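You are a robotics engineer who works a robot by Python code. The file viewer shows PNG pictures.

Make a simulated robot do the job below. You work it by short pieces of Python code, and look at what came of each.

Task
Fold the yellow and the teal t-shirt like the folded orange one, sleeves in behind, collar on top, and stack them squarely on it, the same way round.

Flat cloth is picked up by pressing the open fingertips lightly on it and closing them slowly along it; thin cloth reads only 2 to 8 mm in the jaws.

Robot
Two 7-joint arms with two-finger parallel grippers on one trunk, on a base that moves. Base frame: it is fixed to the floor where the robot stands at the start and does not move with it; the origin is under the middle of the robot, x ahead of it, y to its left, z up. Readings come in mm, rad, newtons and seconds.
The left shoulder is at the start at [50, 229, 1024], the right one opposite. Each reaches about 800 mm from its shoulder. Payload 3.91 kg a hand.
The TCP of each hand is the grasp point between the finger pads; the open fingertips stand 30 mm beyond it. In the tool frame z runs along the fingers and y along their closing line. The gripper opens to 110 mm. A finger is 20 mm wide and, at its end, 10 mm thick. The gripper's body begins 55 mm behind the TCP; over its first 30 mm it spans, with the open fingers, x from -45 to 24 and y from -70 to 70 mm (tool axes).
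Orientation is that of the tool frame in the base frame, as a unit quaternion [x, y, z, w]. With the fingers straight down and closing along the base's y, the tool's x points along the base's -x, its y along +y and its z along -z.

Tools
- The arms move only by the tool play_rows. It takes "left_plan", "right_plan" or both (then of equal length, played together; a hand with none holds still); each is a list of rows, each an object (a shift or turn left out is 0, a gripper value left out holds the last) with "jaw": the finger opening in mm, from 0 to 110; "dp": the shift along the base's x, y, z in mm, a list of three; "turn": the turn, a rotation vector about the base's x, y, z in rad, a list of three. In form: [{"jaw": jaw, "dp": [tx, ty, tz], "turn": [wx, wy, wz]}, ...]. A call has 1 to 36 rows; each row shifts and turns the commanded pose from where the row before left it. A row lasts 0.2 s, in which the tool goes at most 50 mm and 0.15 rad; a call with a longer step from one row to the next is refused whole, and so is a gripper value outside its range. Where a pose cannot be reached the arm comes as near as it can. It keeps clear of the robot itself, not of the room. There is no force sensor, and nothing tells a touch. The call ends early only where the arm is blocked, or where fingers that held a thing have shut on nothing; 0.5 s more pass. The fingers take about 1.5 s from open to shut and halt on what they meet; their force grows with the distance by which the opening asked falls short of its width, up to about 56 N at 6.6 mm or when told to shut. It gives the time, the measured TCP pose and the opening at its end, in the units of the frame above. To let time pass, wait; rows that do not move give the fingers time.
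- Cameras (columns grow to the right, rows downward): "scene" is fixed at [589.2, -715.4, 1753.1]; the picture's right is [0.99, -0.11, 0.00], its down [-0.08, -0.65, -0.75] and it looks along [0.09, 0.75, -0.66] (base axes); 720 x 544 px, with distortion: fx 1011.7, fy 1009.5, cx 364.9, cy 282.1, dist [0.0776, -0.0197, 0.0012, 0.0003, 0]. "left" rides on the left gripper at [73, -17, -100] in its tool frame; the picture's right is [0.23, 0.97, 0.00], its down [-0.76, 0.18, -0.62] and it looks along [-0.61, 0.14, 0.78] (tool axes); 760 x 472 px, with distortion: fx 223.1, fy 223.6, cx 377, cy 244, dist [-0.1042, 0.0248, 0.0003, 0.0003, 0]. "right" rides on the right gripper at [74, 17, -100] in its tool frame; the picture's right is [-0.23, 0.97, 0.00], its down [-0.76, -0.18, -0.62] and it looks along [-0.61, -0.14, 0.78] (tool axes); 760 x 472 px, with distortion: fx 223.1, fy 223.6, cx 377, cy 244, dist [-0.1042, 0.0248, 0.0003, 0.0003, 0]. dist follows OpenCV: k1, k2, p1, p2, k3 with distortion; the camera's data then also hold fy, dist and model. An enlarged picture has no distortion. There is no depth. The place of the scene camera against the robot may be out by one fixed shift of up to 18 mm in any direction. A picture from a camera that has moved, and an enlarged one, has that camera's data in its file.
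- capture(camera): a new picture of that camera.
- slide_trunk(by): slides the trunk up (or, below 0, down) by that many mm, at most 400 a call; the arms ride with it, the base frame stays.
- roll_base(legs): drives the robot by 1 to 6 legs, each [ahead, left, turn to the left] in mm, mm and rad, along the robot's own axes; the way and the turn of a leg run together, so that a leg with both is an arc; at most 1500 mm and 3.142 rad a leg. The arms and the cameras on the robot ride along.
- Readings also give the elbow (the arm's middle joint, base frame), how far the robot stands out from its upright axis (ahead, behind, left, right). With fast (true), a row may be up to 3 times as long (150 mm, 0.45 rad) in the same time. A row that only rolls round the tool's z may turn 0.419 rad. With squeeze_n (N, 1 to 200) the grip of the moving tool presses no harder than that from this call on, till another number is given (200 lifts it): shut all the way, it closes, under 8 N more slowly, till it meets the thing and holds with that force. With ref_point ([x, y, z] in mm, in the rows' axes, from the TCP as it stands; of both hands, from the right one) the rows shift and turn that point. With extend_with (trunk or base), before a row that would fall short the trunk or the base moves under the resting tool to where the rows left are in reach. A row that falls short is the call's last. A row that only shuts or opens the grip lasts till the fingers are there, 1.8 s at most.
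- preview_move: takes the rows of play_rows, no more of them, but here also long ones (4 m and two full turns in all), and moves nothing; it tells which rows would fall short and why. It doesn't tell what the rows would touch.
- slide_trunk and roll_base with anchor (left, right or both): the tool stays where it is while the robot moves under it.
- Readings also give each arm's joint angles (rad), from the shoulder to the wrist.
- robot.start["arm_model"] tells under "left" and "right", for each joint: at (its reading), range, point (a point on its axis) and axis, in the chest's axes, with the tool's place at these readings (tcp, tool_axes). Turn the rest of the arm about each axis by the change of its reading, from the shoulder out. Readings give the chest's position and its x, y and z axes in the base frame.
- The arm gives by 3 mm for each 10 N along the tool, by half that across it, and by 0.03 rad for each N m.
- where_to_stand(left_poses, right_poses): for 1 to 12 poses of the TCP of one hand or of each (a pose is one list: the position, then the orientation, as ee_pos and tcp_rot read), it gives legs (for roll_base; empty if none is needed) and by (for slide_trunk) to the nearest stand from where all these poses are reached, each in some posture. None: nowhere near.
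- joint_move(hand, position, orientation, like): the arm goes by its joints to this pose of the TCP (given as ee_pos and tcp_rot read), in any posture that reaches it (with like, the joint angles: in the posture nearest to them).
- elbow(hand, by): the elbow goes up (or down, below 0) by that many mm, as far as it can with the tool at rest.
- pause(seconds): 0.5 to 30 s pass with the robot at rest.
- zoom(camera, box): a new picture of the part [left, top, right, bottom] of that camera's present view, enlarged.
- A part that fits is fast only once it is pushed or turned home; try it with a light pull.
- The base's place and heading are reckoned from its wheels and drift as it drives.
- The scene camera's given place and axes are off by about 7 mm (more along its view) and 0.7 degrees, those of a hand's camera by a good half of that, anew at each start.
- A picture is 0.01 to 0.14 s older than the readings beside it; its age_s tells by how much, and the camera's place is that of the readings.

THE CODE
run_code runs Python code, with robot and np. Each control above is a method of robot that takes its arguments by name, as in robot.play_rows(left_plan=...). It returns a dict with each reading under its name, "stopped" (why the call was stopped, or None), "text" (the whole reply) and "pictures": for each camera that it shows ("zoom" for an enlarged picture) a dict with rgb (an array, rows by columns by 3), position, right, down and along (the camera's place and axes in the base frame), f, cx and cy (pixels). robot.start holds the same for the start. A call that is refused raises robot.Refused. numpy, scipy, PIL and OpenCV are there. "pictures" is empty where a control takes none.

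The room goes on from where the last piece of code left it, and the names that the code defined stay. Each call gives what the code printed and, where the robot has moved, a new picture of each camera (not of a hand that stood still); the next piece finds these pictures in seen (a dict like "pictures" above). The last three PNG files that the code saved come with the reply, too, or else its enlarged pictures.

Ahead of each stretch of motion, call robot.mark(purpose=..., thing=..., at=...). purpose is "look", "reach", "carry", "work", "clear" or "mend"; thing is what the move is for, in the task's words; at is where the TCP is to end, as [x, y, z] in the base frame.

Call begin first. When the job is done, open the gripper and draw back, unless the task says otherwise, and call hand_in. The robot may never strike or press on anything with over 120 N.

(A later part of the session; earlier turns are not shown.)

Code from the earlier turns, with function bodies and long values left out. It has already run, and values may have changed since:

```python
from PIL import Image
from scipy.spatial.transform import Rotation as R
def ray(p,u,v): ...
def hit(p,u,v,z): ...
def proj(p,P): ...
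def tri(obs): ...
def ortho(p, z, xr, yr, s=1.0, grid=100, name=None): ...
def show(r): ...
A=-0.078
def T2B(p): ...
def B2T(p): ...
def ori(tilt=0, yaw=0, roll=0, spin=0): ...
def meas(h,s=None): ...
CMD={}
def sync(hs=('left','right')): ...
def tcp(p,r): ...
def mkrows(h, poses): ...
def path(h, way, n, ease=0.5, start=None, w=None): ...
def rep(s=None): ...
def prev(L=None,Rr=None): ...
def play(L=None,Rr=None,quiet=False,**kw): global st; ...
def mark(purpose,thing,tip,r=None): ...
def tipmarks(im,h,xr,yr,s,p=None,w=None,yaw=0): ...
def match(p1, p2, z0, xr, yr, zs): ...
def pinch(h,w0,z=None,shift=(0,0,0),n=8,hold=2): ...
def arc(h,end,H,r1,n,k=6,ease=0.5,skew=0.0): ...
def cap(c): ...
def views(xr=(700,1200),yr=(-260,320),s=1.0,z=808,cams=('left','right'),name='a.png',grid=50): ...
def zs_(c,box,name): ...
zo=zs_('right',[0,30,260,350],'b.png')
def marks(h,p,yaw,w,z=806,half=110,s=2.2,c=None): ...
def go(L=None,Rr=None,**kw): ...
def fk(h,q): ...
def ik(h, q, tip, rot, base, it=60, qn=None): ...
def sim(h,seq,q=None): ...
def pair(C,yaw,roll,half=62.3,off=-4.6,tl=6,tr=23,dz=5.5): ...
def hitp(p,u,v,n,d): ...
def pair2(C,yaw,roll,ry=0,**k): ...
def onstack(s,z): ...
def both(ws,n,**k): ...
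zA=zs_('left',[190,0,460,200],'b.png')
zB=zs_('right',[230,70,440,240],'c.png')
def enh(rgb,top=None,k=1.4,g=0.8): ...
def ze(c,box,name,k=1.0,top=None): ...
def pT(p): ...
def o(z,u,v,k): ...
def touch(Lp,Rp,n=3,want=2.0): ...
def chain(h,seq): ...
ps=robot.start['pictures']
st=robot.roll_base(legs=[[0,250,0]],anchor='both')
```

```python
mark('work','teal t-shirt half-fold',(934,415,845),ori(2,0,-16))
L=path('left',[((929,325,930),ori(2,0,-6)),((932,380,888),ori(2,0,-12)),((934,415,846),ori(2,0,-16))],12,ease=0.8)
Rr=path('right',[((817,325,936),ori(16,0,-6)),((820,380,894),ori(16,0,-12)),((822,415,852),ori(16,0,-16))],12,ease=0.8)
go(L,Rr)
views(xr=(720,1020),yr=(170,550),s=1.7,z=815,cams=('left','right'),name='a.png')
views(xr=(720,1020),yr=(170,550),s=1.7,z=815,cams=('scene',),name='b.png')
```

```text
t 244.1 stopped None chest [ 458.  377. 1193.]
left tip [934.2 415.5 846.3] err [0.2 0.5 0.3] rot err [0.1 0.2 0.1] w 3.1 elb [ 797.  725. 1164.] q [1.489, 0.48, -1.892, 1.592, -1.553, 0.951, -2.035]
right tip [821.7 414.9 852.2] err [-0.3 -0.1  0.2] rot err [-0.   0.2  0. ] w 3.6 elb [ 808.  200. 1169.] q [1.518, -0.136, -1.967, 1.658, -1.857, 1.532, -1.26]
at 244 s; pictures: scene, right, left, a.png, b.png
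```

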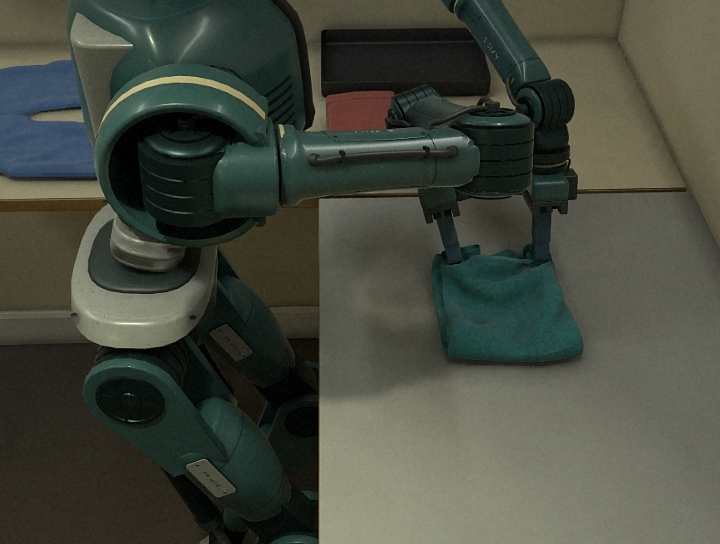

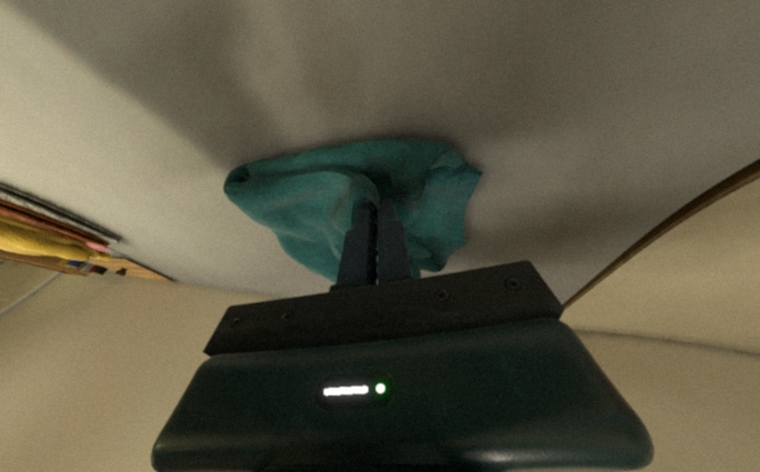

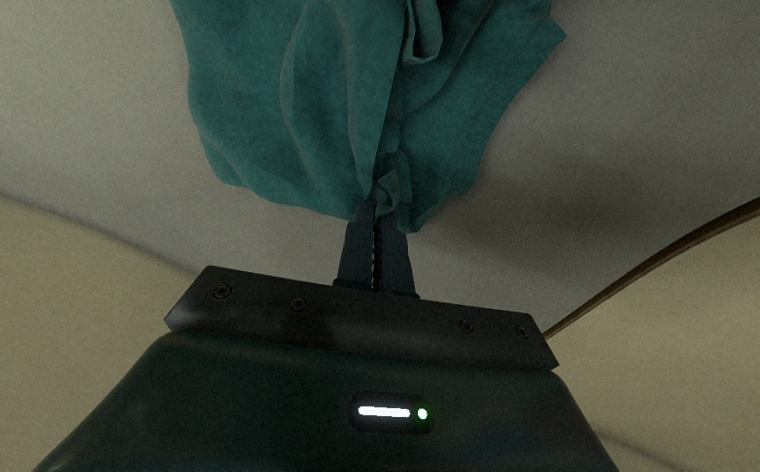

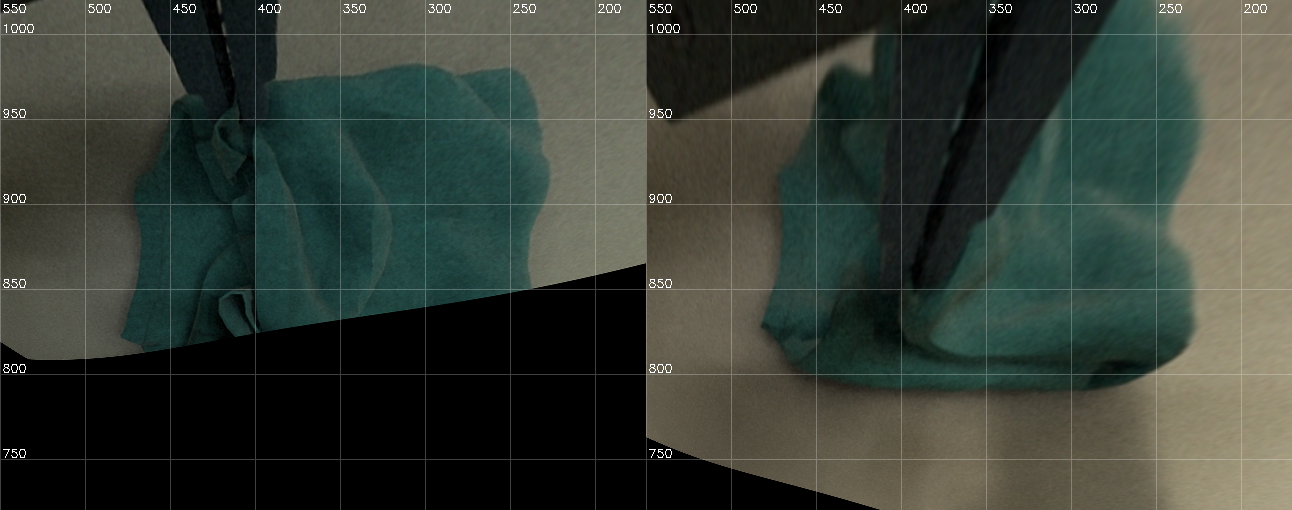

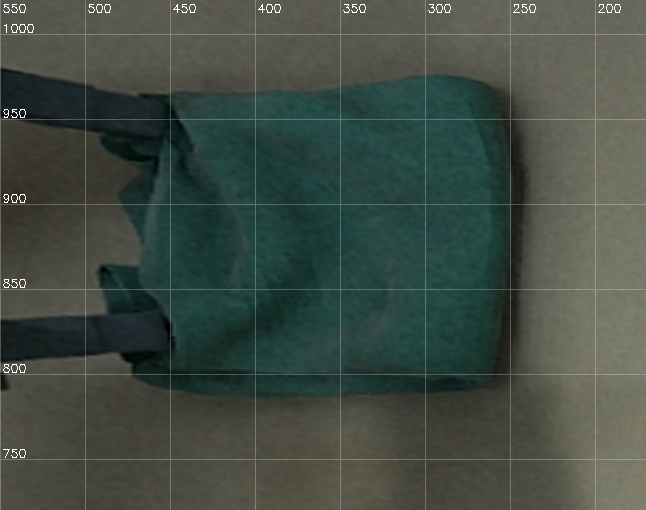

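```python
mark('work','teal t-shirt half-fold',(934,436,832),ori(2,0,-22))
L=path('left',[((934,436,832),ori(2,0,-22))],5,ease=1)
Rr=path('right',[((821,439,838),ori(16,0,-20))],5,ease=1)
go(L,Rr)
views(xr=(720,1020),yr=(170,550),s=1.7,z=815,cams=('left','right'),name='a.png')
views(xr=(720,1020),yr=(170,550),s=1.7,z=815,cams=('scene',),name='b.png')
zc=ze('scene',[415,220,605,375],'z1.png')
```

```text
t 245.7 stopped None chest [ 458.  377. 1193.]
left tip [934.  436.9 832.2] err [0.  0.9 0.2] rot err [0.  0.  0.2] w 3.1 elb [ 779.  756. 1148.] q [1.424, 0.592, -1.869, 1.613, -1.527, 0.852, -2.159]
right tip [820.2 438.9 838.3] err [-0.8 -0.1  0.3] rot err [0.1 0.1 0.1] w 3.6 elb [ 798.  239. 1155.] q [1.47, -0.264, -1.991, 1.487, -1.831, 1.573, -1.29]
at 246 s; pictures: scene, right, left, a.png, b.png, z1.png
```

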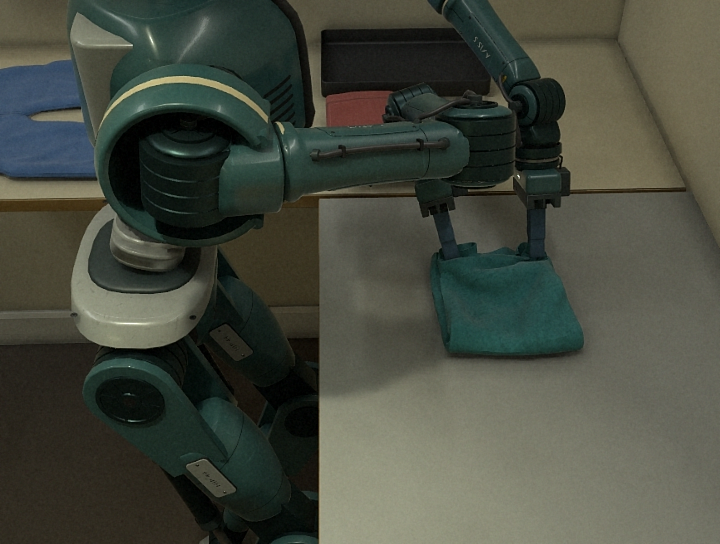

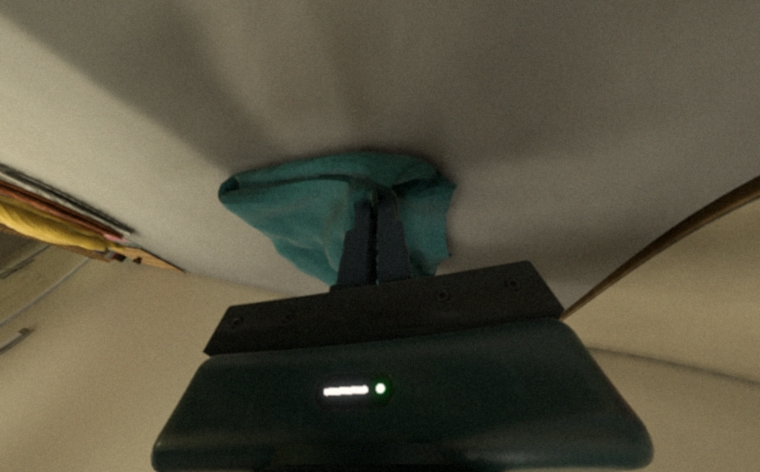

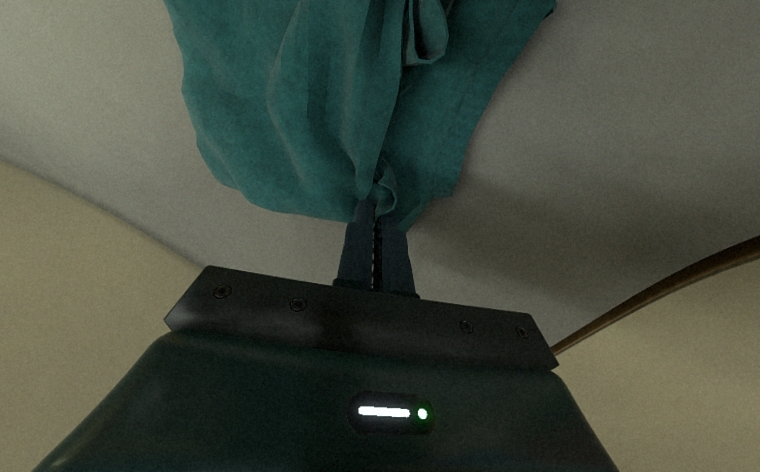

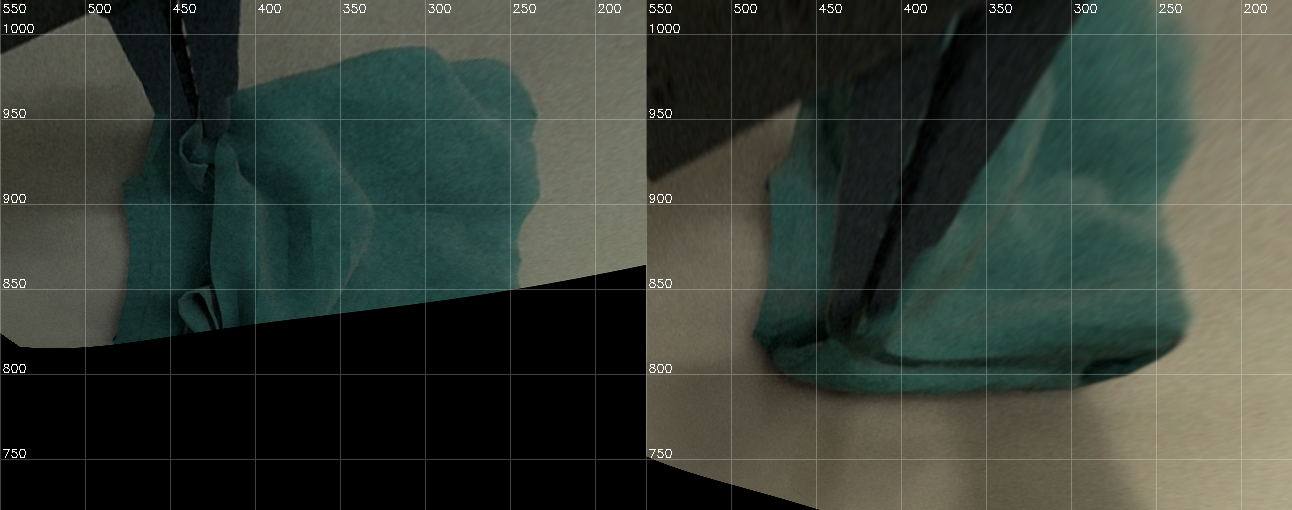

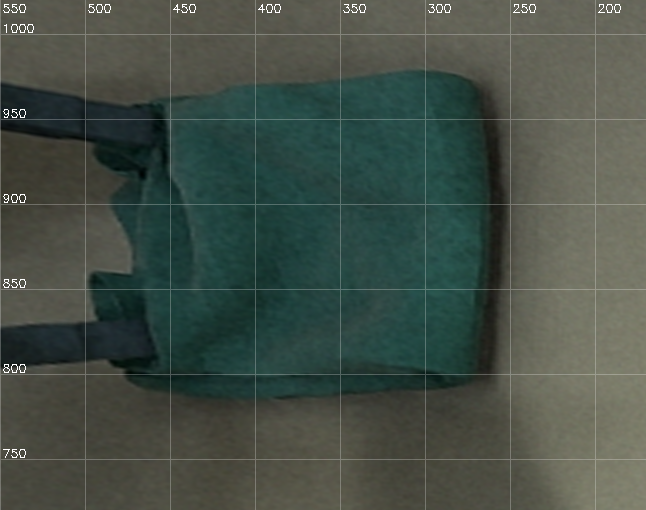

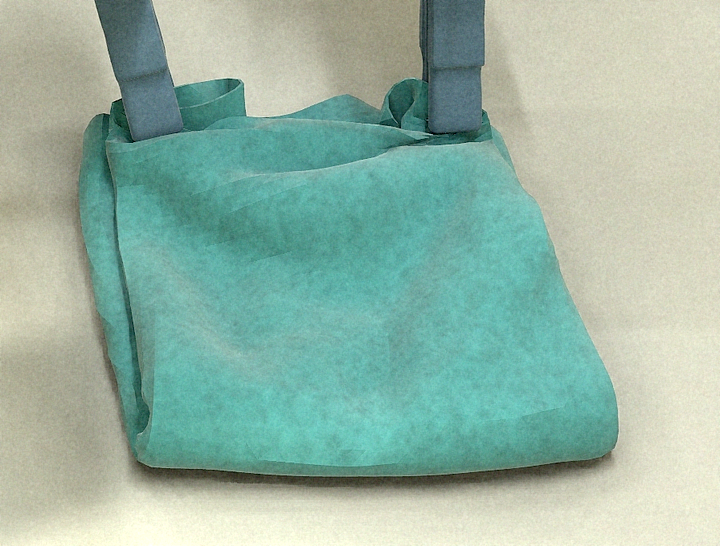

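```python
mark('clear','teal t-shirt',(934,490,875),ori(2,0,-8))
L=[(CMD['left'][0],CMD['left'][1],14)]+path('left',[((934,462,833),ori(2,0,-19)),((934,485,842),ori(2,0,-12)),((934,490,880),ori(2,0,-4))],10,ease=0.7)
Rr=[(CMD['right'][0],CMD['right'][1],14)]+path('right',[((821,465,838),ori(16,0,-16)),((821,490,847),ori(16,0,-9)),((821,495,886),ori(16,0,-3))],10,ease=0.7)
go(L,Rr)
views(xr=(720,1020),yr=(170,550),s=1.7,z=815,cams=('left','right'),name='a.png')
views(xr=(720,1020),yr=(170,550),s=1.7,z=815,cams=('scene',),name='b.png')
zc=ze('scene',[415,220,605,375],'z1.png')
```

```text
t 248.8 stopped None chest [ 458.  376. 1194.]
left tip [934.4 490.6 880.4] err [0.4 0.6 0.4] rot err [-0.1  0.3 -0.1] w 14.1 elb [ 786.  751. 1202.] q [1.628, 0.572, -1.948, 1.681, -1.553, 1.145, -2.03]
right tip [821.4 494.5 886.1] err [ 0.4 -0.5  0.1] rot err [0.1 0.3 0. ] w 13.6 elb [ 804.  219. 1177.] q [1.532, -0.194, -1.845, 1.604, -1.878, 1.424, -1.292]
at 249 s; pictures: scene, right, left, a.png, b.png, z1.png
```

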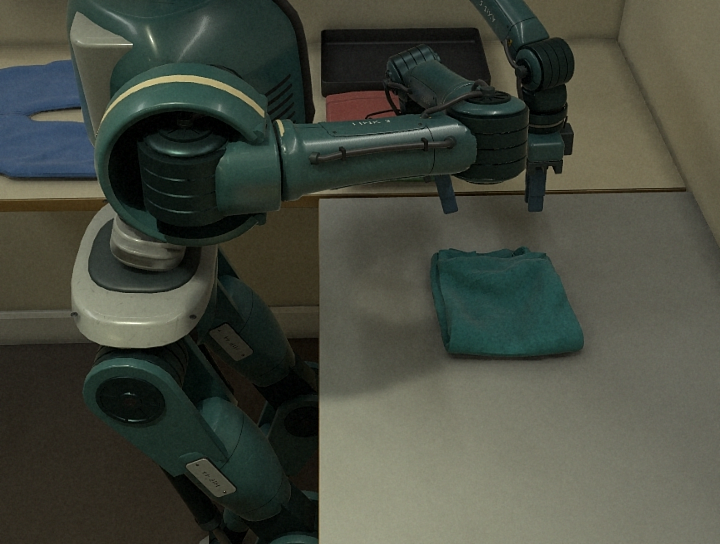

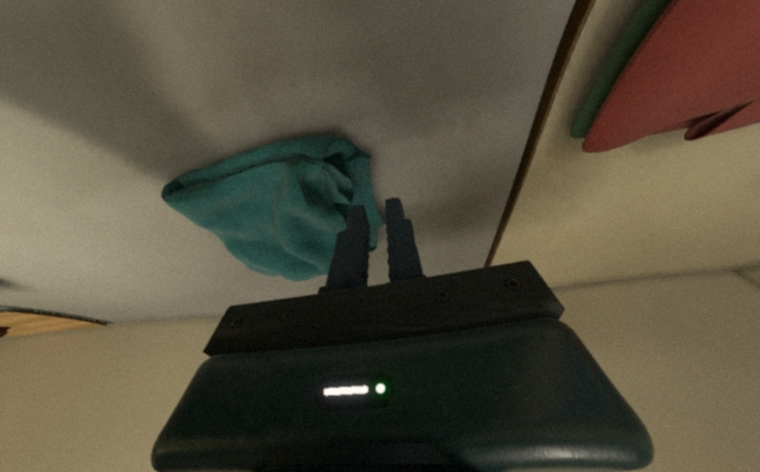

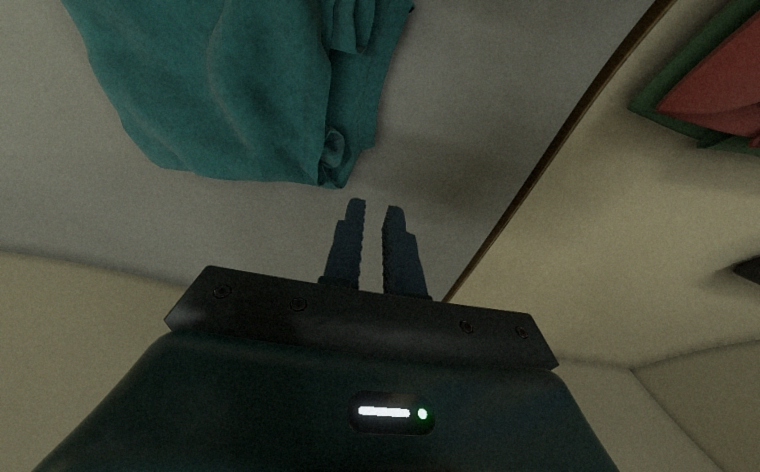

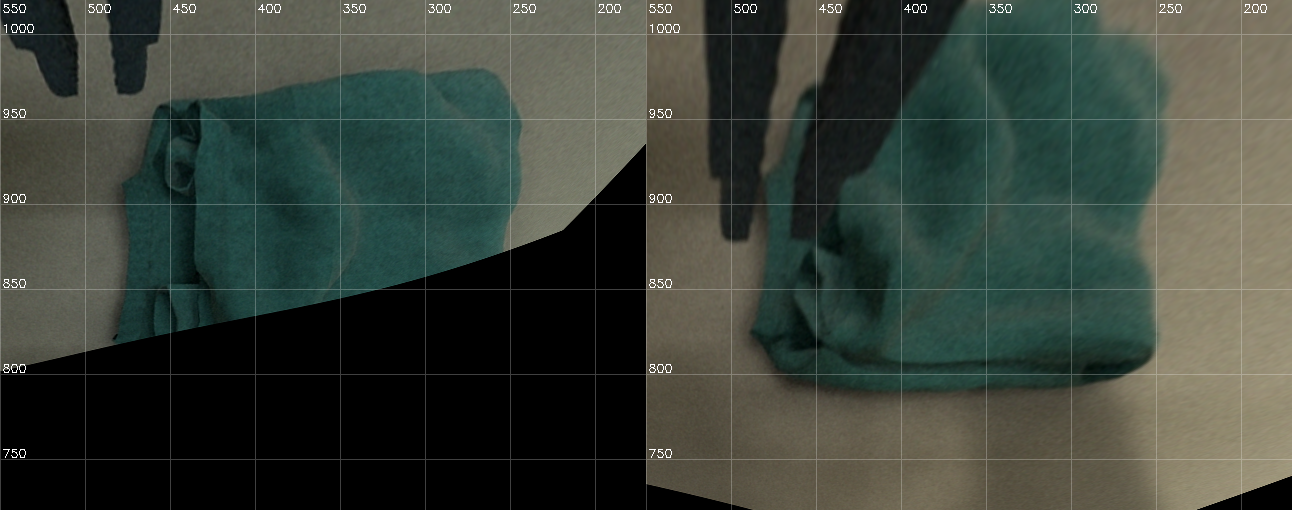

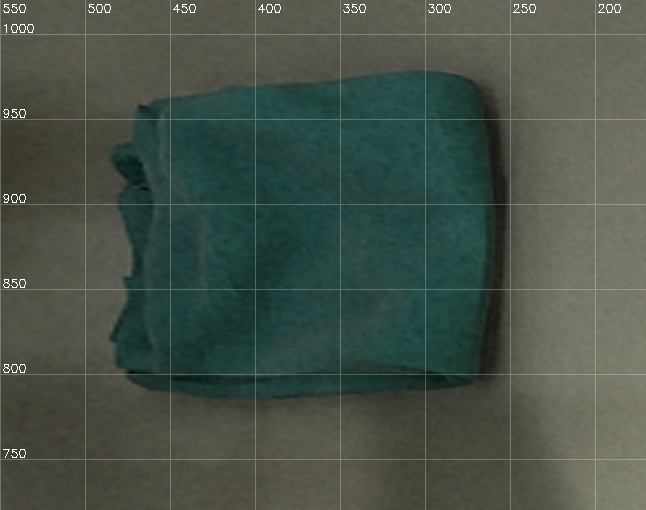

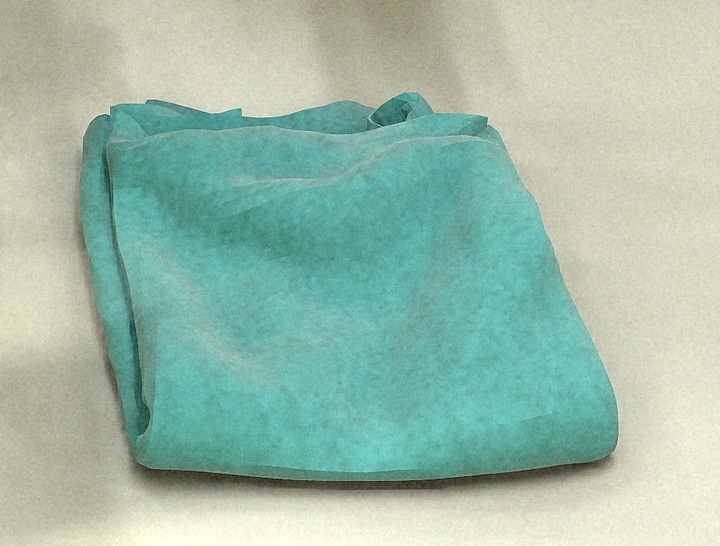

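```python
import linecache
print(path.__code__.co_filename, onstack.__code__.co_filename, pair.__code__.co_filename)
ks=[k for k in linecache.cache if not k.endswith('.py') or 'piece' in k or 'code' in k]
print(len(ks),ks[:5],ks[-5:])
pics={k:v for k,v in globals().items() if isinstance(v,dict) and 'rgb' in v}
print({k:(np.round(v['position']).tolist()) for k,v in pics.items()})
```

```text
code11 code46 code43
119 ['code0', 'code1', 'code2', 'code3', 'code4'] ['code114', 'code115', 'code116', 'code117', 'code118']
{'p': [589.0, -715.0, 1753.0], 'zl': [847.0, 47.0, 927.0], 'zr': [705.0, 78.0, 914.0], 'zs': [654.0, -661.0, 1753.0], 'z1': [589.0, -715.0, 1753.0], 'z2': [330.0, -90.0, 1203.0], 'z3': [320.0, 235.0, 1190.0], 'za': [330.0, -90.0, 1203.0], 'zb': [320.0, 235.0, 1190.0], 'zc': [654.0, -661.0, 1753.0], 'z4': [670.0, -130.0, 1203.0], 'z5': [670.0, -130.0, 1203.0], 'z6': [686.0, 195.0, 1190.0], 'zo': [844.0, -175.0, 979.0], 'zA': [674.0, -415.0, 1110.0], 'zB': [554.0, -523.0, 1079.0], 'pl': [903.0, 238.0, 1032.0], 'pr': [843.0, -103.0, 1020.0], 'zT': [589.0, -715.0, 1753.0], 'zL': [784.0, 435.0, 1120.0], 'zR': [796.0, 200.0, 1092.0], 'zL2': [798.0, 314.0, 991.0], 'zL3': [769.0, 414.0, 1087.0], 'zS3': [654.0, -661.0, 1753.0], 'zr_': [857.0, 203.0, 1497.0], 'zl_': [953.0, 311.0, 1012.0], 'zs1': [654.0, -661.0, 1753.0]}
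at 249 s; pictures: none, as the robot has not moved
```

```python
Image.fromarray(enh(zA['rgb'],None,1.4)).save('a.png');Image.fromarray(enh(zB['rgb'],None,1.4)).save('b.png');Image.fromarray(enh(zo['rgb'],None,1.4)).save('c.png')
```

```text
at 249 s; pictures: a.png, b.png, c.png
```

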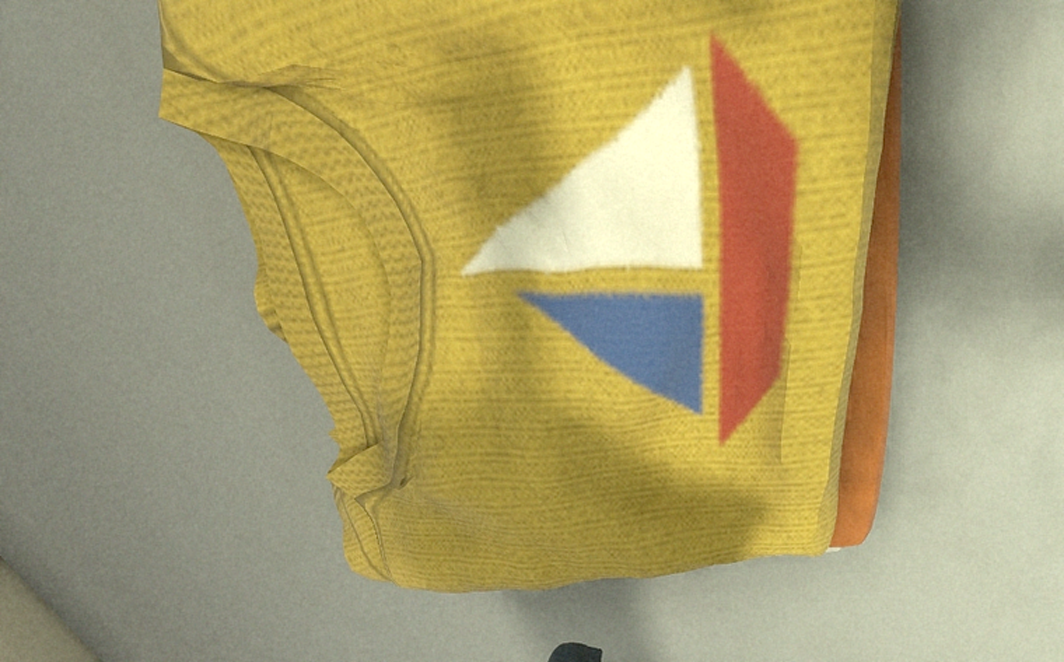

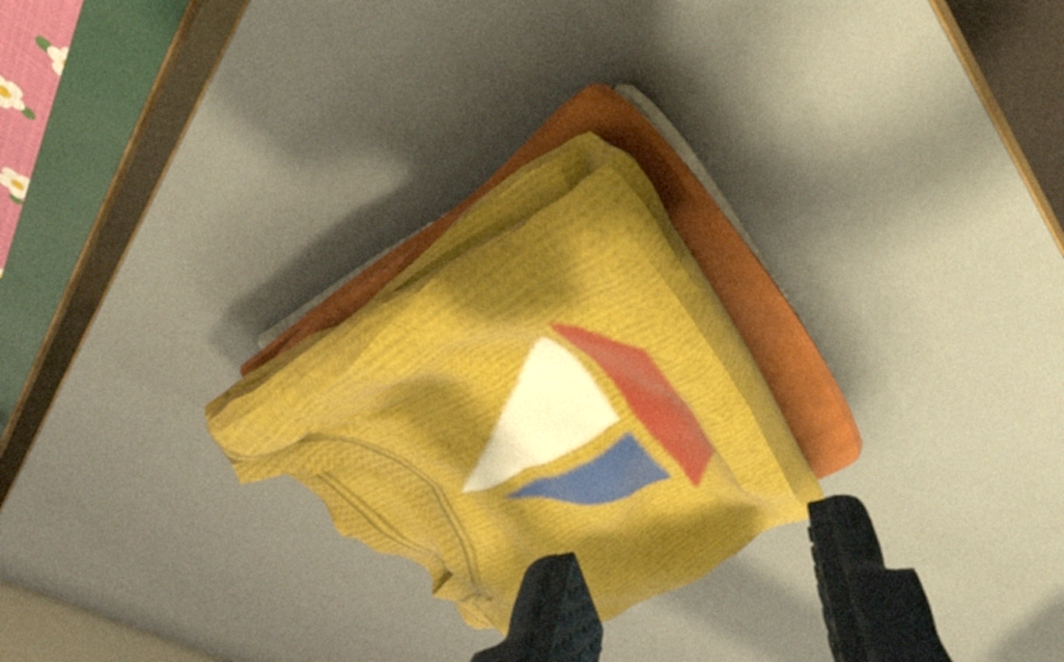

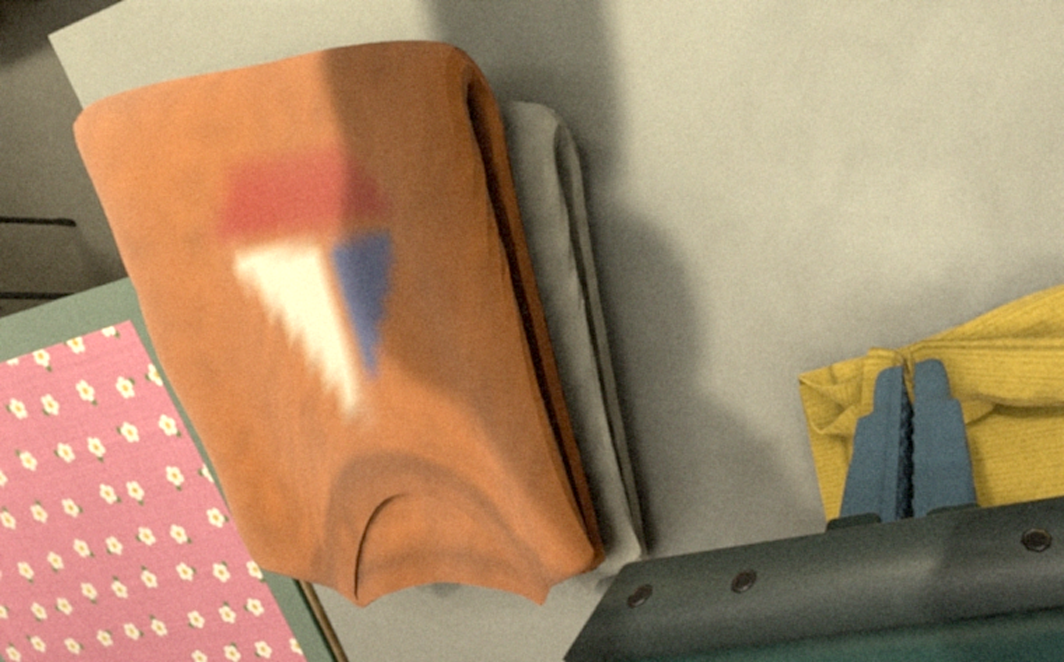

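```python
mark('reach','teal t-shirt fold',(946,275,858),ori(6,0,17))
st=robot.roll_base(legs=[[0,-110,0]]);sync();rep()
L=path('left',[((942,315,882),ori(4,0,8),50),((946,275,858),ori(6,0,17))],7,ease=0.7)
Rr=path('right',[((820,318,888),ori(19,0,8),50),((820,277,863),ori(20,0,17))],7,ease=0.7)
if go(L,Rr):
    Image.fromarray(np.hstack([marks('left',(946,278,0),0,50,814),marks('right',(820,280,0),0,50,818)])).save('a.png')
```

```text
t 250.5 stopped None chest [ 455.  267. 1194.]
left tip [931.9 380.3 879.8] err [0. 0. 0.] rot err [0. 0. 0.] w 14.1 elb [ 785.  641. 1202.] q [1.628, 0.571, -1.948, 1.679, -1.553, 1.143, -2.03]
right tip [818.7 384.8 885.9] err [0. 0. 0.] rot err [0. 0. 0.] w 13.6 elb [ 802.  110. 1177.] q [1.532, -0.195, -1.845, 1.604, -1.88, 1.426, -1.288]
t 252.4 stopped None chest [ 455.  267. 1194.]
left tip [945.6 274.5 858.7] err [-0.4 -0.5  0.7] rot err [-0.  -0.1 -0. ] w 50.1 elb [ 819.  465. 1188.] q [1.578, -0.014, -2.018, 1.255, -1.606, 1.407, -1.815]
right tip [819.9 275.8 863.7] err [-0.1 -1.2  0.7] rot err [0. 0. 0.] w 49.6 elb [ 791.  -69. 1162.] q [1.489, 0.384, -1.974, 2.129, -2.332, 1.061, -1.22]
at 252 s; pictures: scene, right, left, a.png
```

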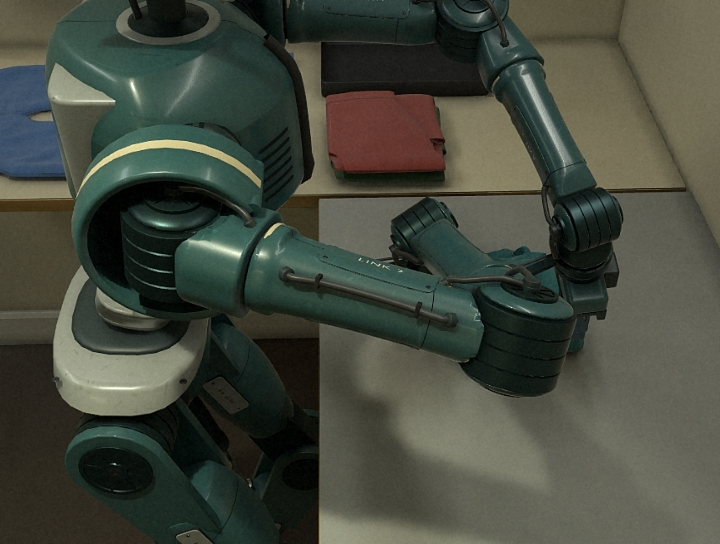

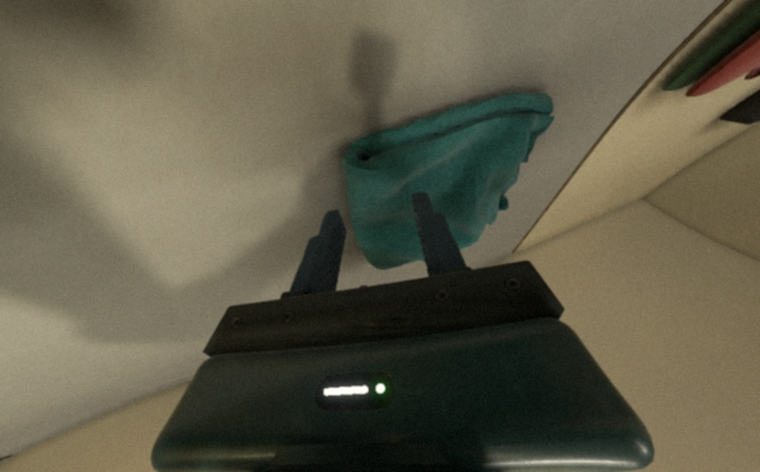

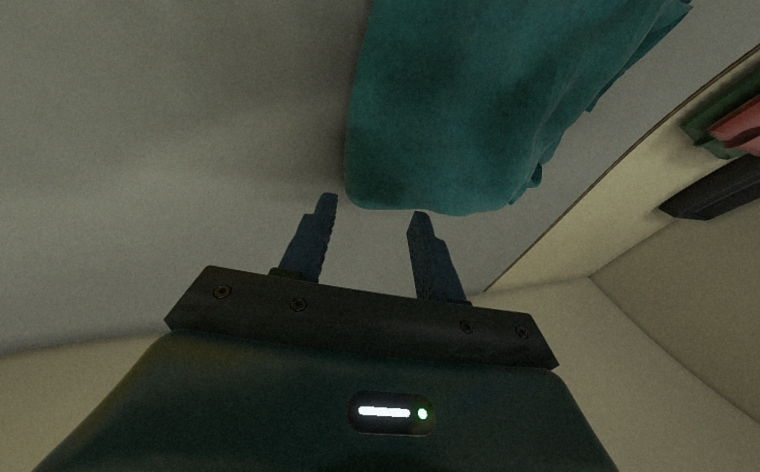

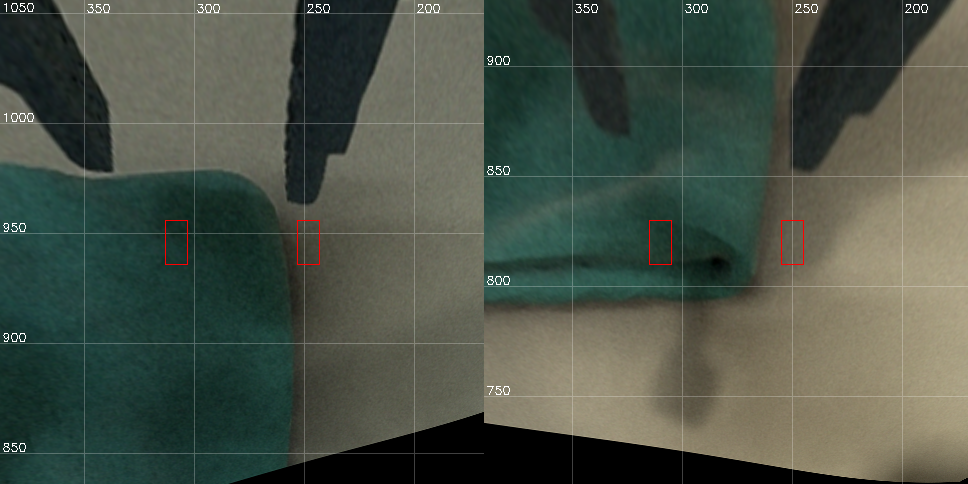

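```python
L=path('left',[((949,275,830),ori(6,0,17)),((950,278,808.5),ori(6,0,17))],5,ease=1)
Rr=path('right',[((824,280,836),ori(20,0,17)),((825,283,813.5),ori(20,0,17))],5,ease=1)
mark('reach','teal t-shirt fold',(950,278,808.5),ori(6,0,17))
if go(L,Rr):
    mark('work','teal t-shirt fold',(950,290,807),ori(6,0,17))
    if go(pinch('left',50,None,(0,12,-2),n=7),pinch('right',50,None,(0,12,-2),n=7)):
        zl=ze('left',[270,110,490,260],'z1.png');zr=ze('right',[270,120,490,270],'z2.png')
```

```text
t 253.7 stopped None chest [ 455.  266. 1194.]
left tip [949.8 277.  809.7] err [-0.2 -1.   1.2] rot err [-0.  -0.1 -0. ] w 50.0 elb [ 816.  456. 1156.] q [1.478, -0.045, -2.065, 1.155, -1.655, 1.337, -1.84]
right tip [824.7 282.3 814.3] err [-0.3 -0.7  0.8] rot err [-0.2  0.   0. ] w 49.6 elb [ 790.  -57. 1128.] q [1.379, 0.34, -2.023, 2.011, -2.442, 1.011, -1.216]
t 255.6 stopped None chest [ 455.  266. 1194.]
left tip [949.5 287.8 808.6] err [-0.5 -2.2  2.1] rot err [-0.  -0.2 -0.1] w 8.3 elb [ 817.  466. 1158.] q [1.485, -0.014, -2.072, 1.192, -1.665, 1.326, -1.831]
right tip [824.6 293.7 814.1] err [-0.4 -1.3  2.6] rot err [-0.1 -0.2 -0. ] w 8.7 elb [ 792.  -46. 1125.] q [1.368, 0.305, -2.011, 1.986, -2.438, 1.023, -1.208]
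at 256 s; pictures: scene, right, left, z1.png, z2.png
```

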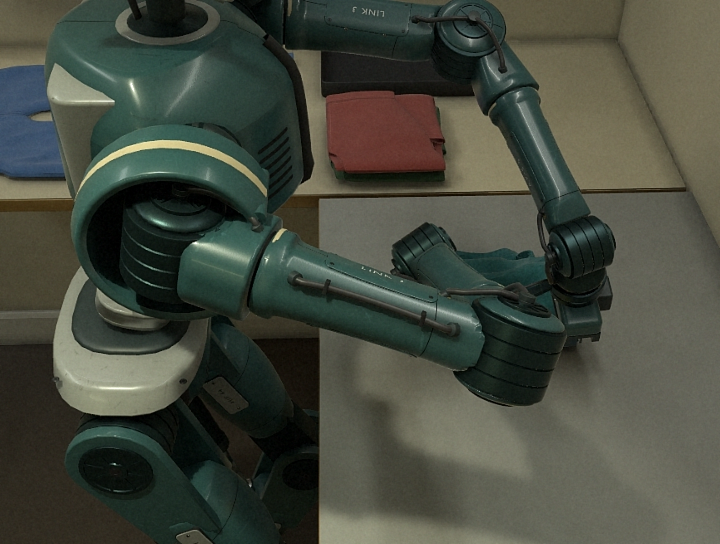

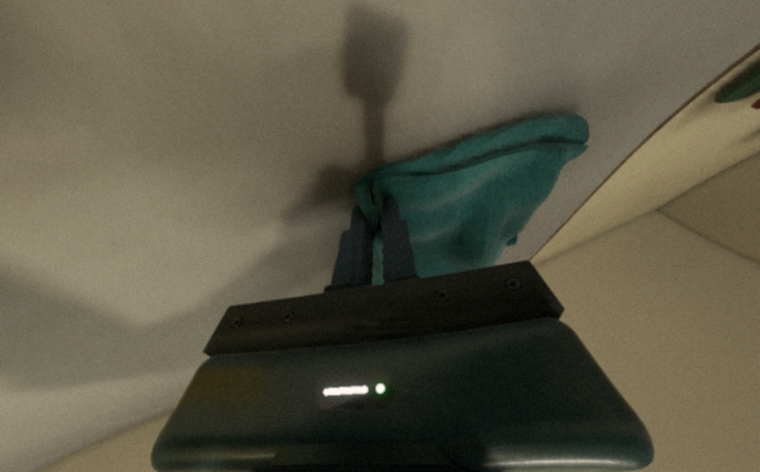

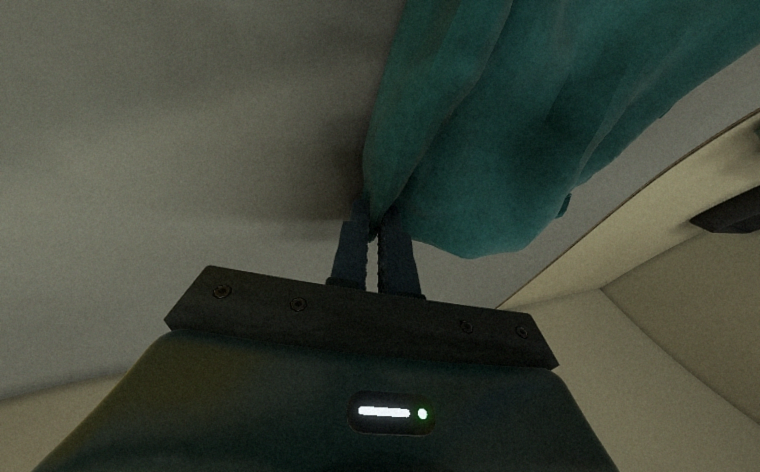

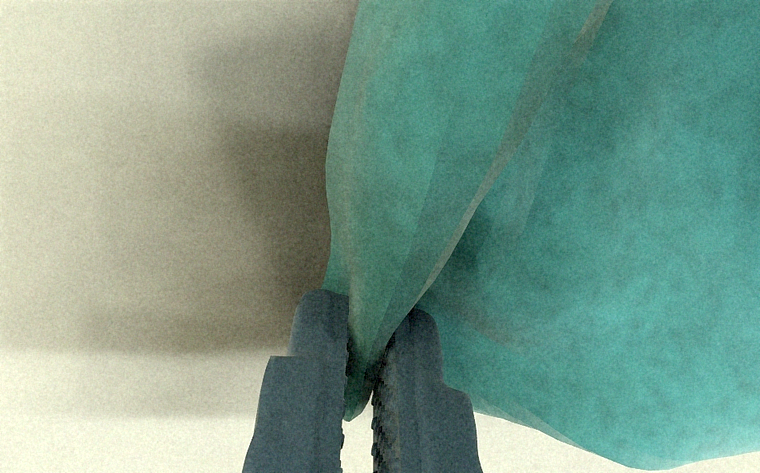

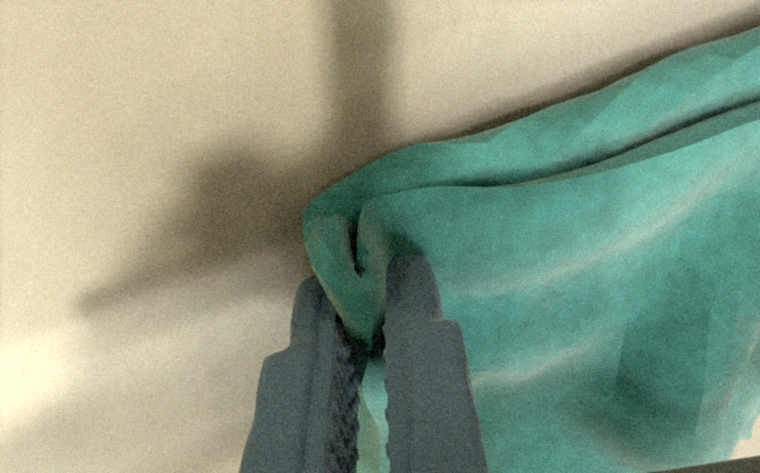

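```python
PK=dict(half=62.6,off=-2.7,tl=6,tr=20,dz=5.5)
def bothk(ws,n,sl=None,sr=None,ease=0.4,w=None):
    P=[pair2(*x[:4],**PK) for x in ws]
    L=path('left',[p[0]+tuple(x[4:]) for p,x in zip(P,ws)],n,start=sl,ease=ease,w=w)
    Rr=path('right',[p[1]+tuple(x[4:]) for p,x in zip(P,ws)],n,start=sr,ease=ease,w=w)
    return L,Rr
L,Rr=bothk([((888,328,870),0,13,0),((890,358,960),0,5,0),((895,350,1045),3,-3,0)],13,ease=0.7)
mark('carry','teal t-shirt',(895,-300,1100),ori(6,85,-28))
if go(L,Rr):
    zl=ze('left',[230,0,530,260],'z1.png');zr=ze('right',[260,70,500,260],'z2.png')
```

```text
t 258.9 stopped None chest [ 455.  266. 1194.]
left tip [ 957.5  349.8 1045.6] err [-0.1 -0.6  0.6] rot err [ 0.1 -0.2  0.1] w 7.7 elb [ 782.  619. 1279.] q [1.89, 0.496, -1.782, 1.62, -1.372, 1.415, -1.976]
right tip [ 831.6  349.4 1051. ] err [-0.8 -0.3  0.5] rot err [-0.1 -0.1  0. ] w 7.8 elb [ 800.   61. 1272.] q [1.826, -0.033, -1.576, 1.782, -1.66, 1.618, -1.398]
at 259 s; pictures: scene, right, left, z1.png, z2.png
```

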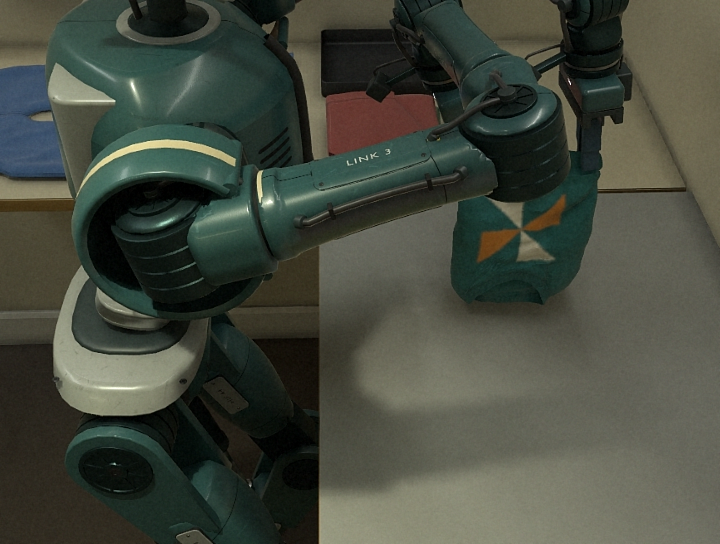

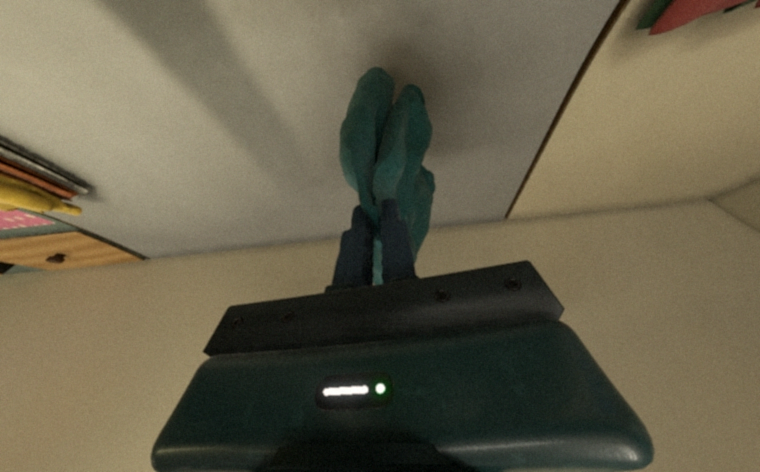

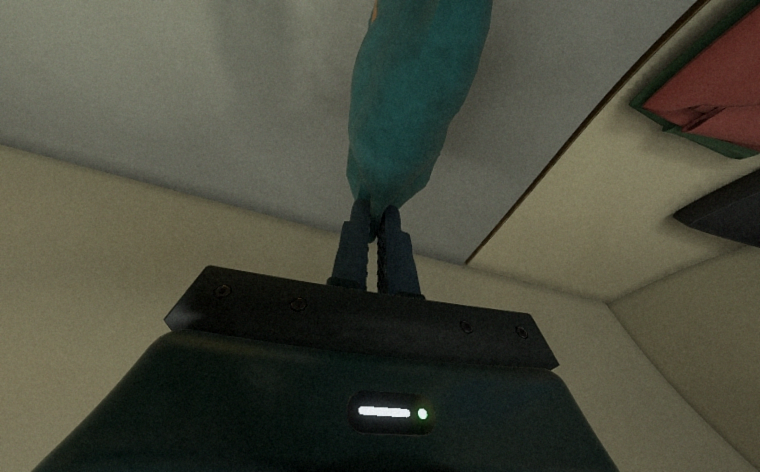

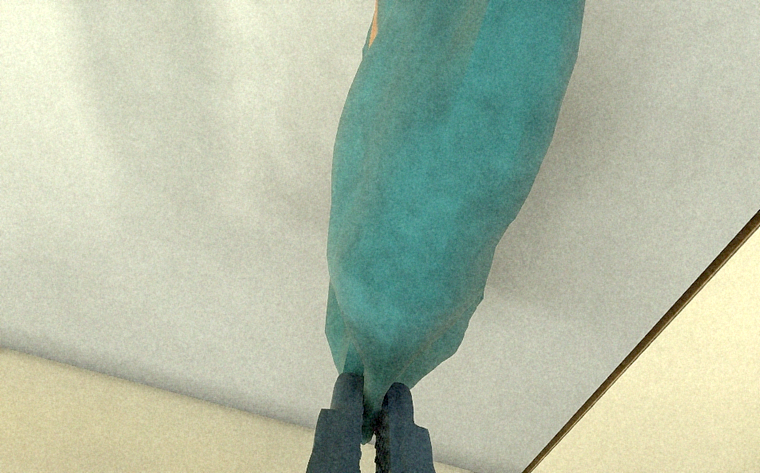

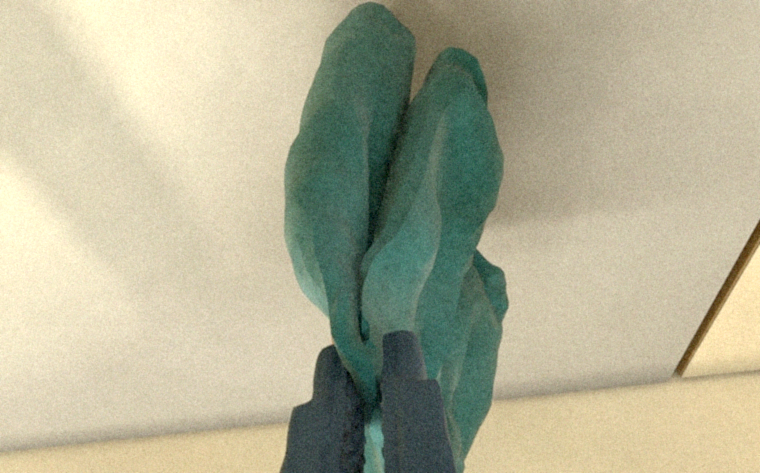

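```python
ps=pT(cap('scene'))
for px in ((467,302),(544,305),(572,285),(453,285)):
    print([hitp(ps,*px,(0,1,0),d).round() for d in (330,345)])
zc=ze('scene',[420,150,640,320],'z1.png')
L,Rr=bothk([((925,320,1090),44,-17,-6),((985,288,1105),85,-28,-14)],15,ease=0.4)
prev(L,Rr)
```

```text
[array([826., 330., 848.]), array([829., 345., 834.])]
[array([930., 330., 839.]), array([934., 345., 825.])]
[array([963., 330., 874.]), array([967., 345., 860.])]
[array([806., 330., 879.]), array([808., 345., 865.])]
left_plan 15 max step 6.6 0.127
right_plan 15 max step 16.2 0.097
every row is in reach
at 260 s; pictures: scene, z1.png
```

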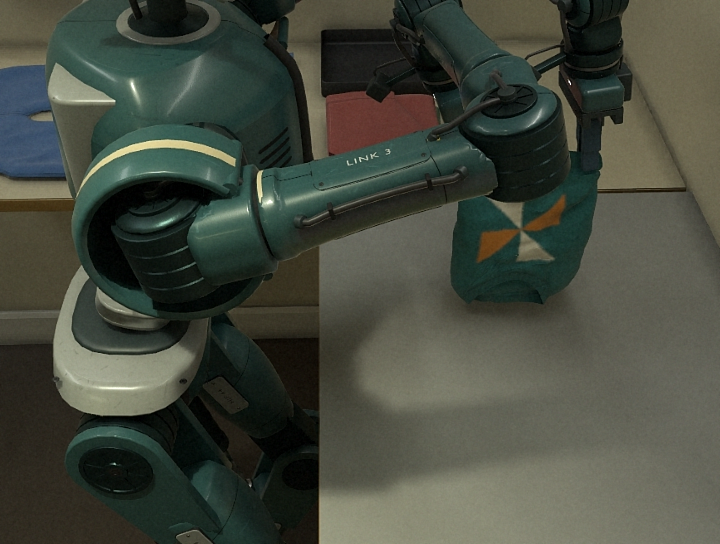

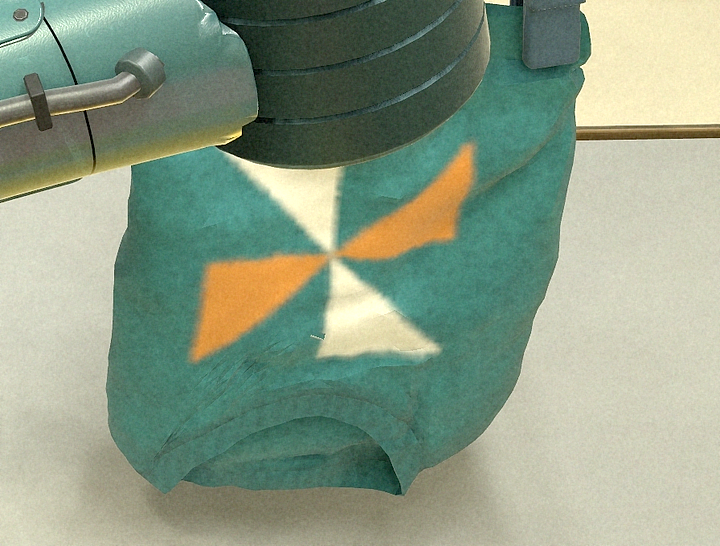

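```python
mark('carry','teal t-shirt',(893,-300,1105),ori(6,85,-28))
if go(L,Rr):
    x,y,hd=st['robot x, y, heading'];c=B2T(st['chest position']);h=hd-A
    d=R.from_euler('z',-h).apply([363-c[0],-384-c[1],0]);print(h,d)
    st=robot.roll_base(legs=[[float(d[0]),float(d[1]),0]]);sync();rep();print(st['robot x, y, heading'])
    views(xr=(640,1000),yr=(-520,-180),s=1.8,z=845,cams=('left','right'))
```

```text
t 263.2 stopped None chest [ 455.  267. 1194.]
left tip [ 992.6  349.8 1105.2] err [-0.8 -0.2  0.2] rot err [-0.2  0.   0.3] w 7.4 elb [ 765.  611. 1329.] q [2.084, 0.466, -1.88, 1.749, -1.625, 1.332, -0.382]
right tip [ 975.9  225.4 1110.9] err [-0.7 -0.6  0.4] rot err [ 0.4 -0.2  0. ] w 7.6 elb [ 771.  -93. 1275.] q [1.862, 0.473, -1.592, 1.838, -1.831, 1.346, -2.894]
-0.021000000000000005 [ -78.23174692 -652.34426315    0.        ]
t 269.4 stopped None chest [ 359. -369. 1194.]
left tip [ 898.1 -296.4 1105.3] err [0. 0. 0.] rot err [0. 0. 0.] w 7.4 elb [ 674.  -31. 1329.] q [2.084, 0.466, -1.878, 1.749, -1.625, 1.33, -0.384]
right tip [ 879.  -420.5 1111.3] err [0. 0. 0.] rot err [0. 0. 0.] w 7.6 elb [ 668. -735. 1276.] q [1.862, 0.473, -1.592, 1.838, -1.831, 1.347, -2.894]
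[329.0, -394.5, -0.117]
at 269 s; pictures: scene, right, left, a.png
```

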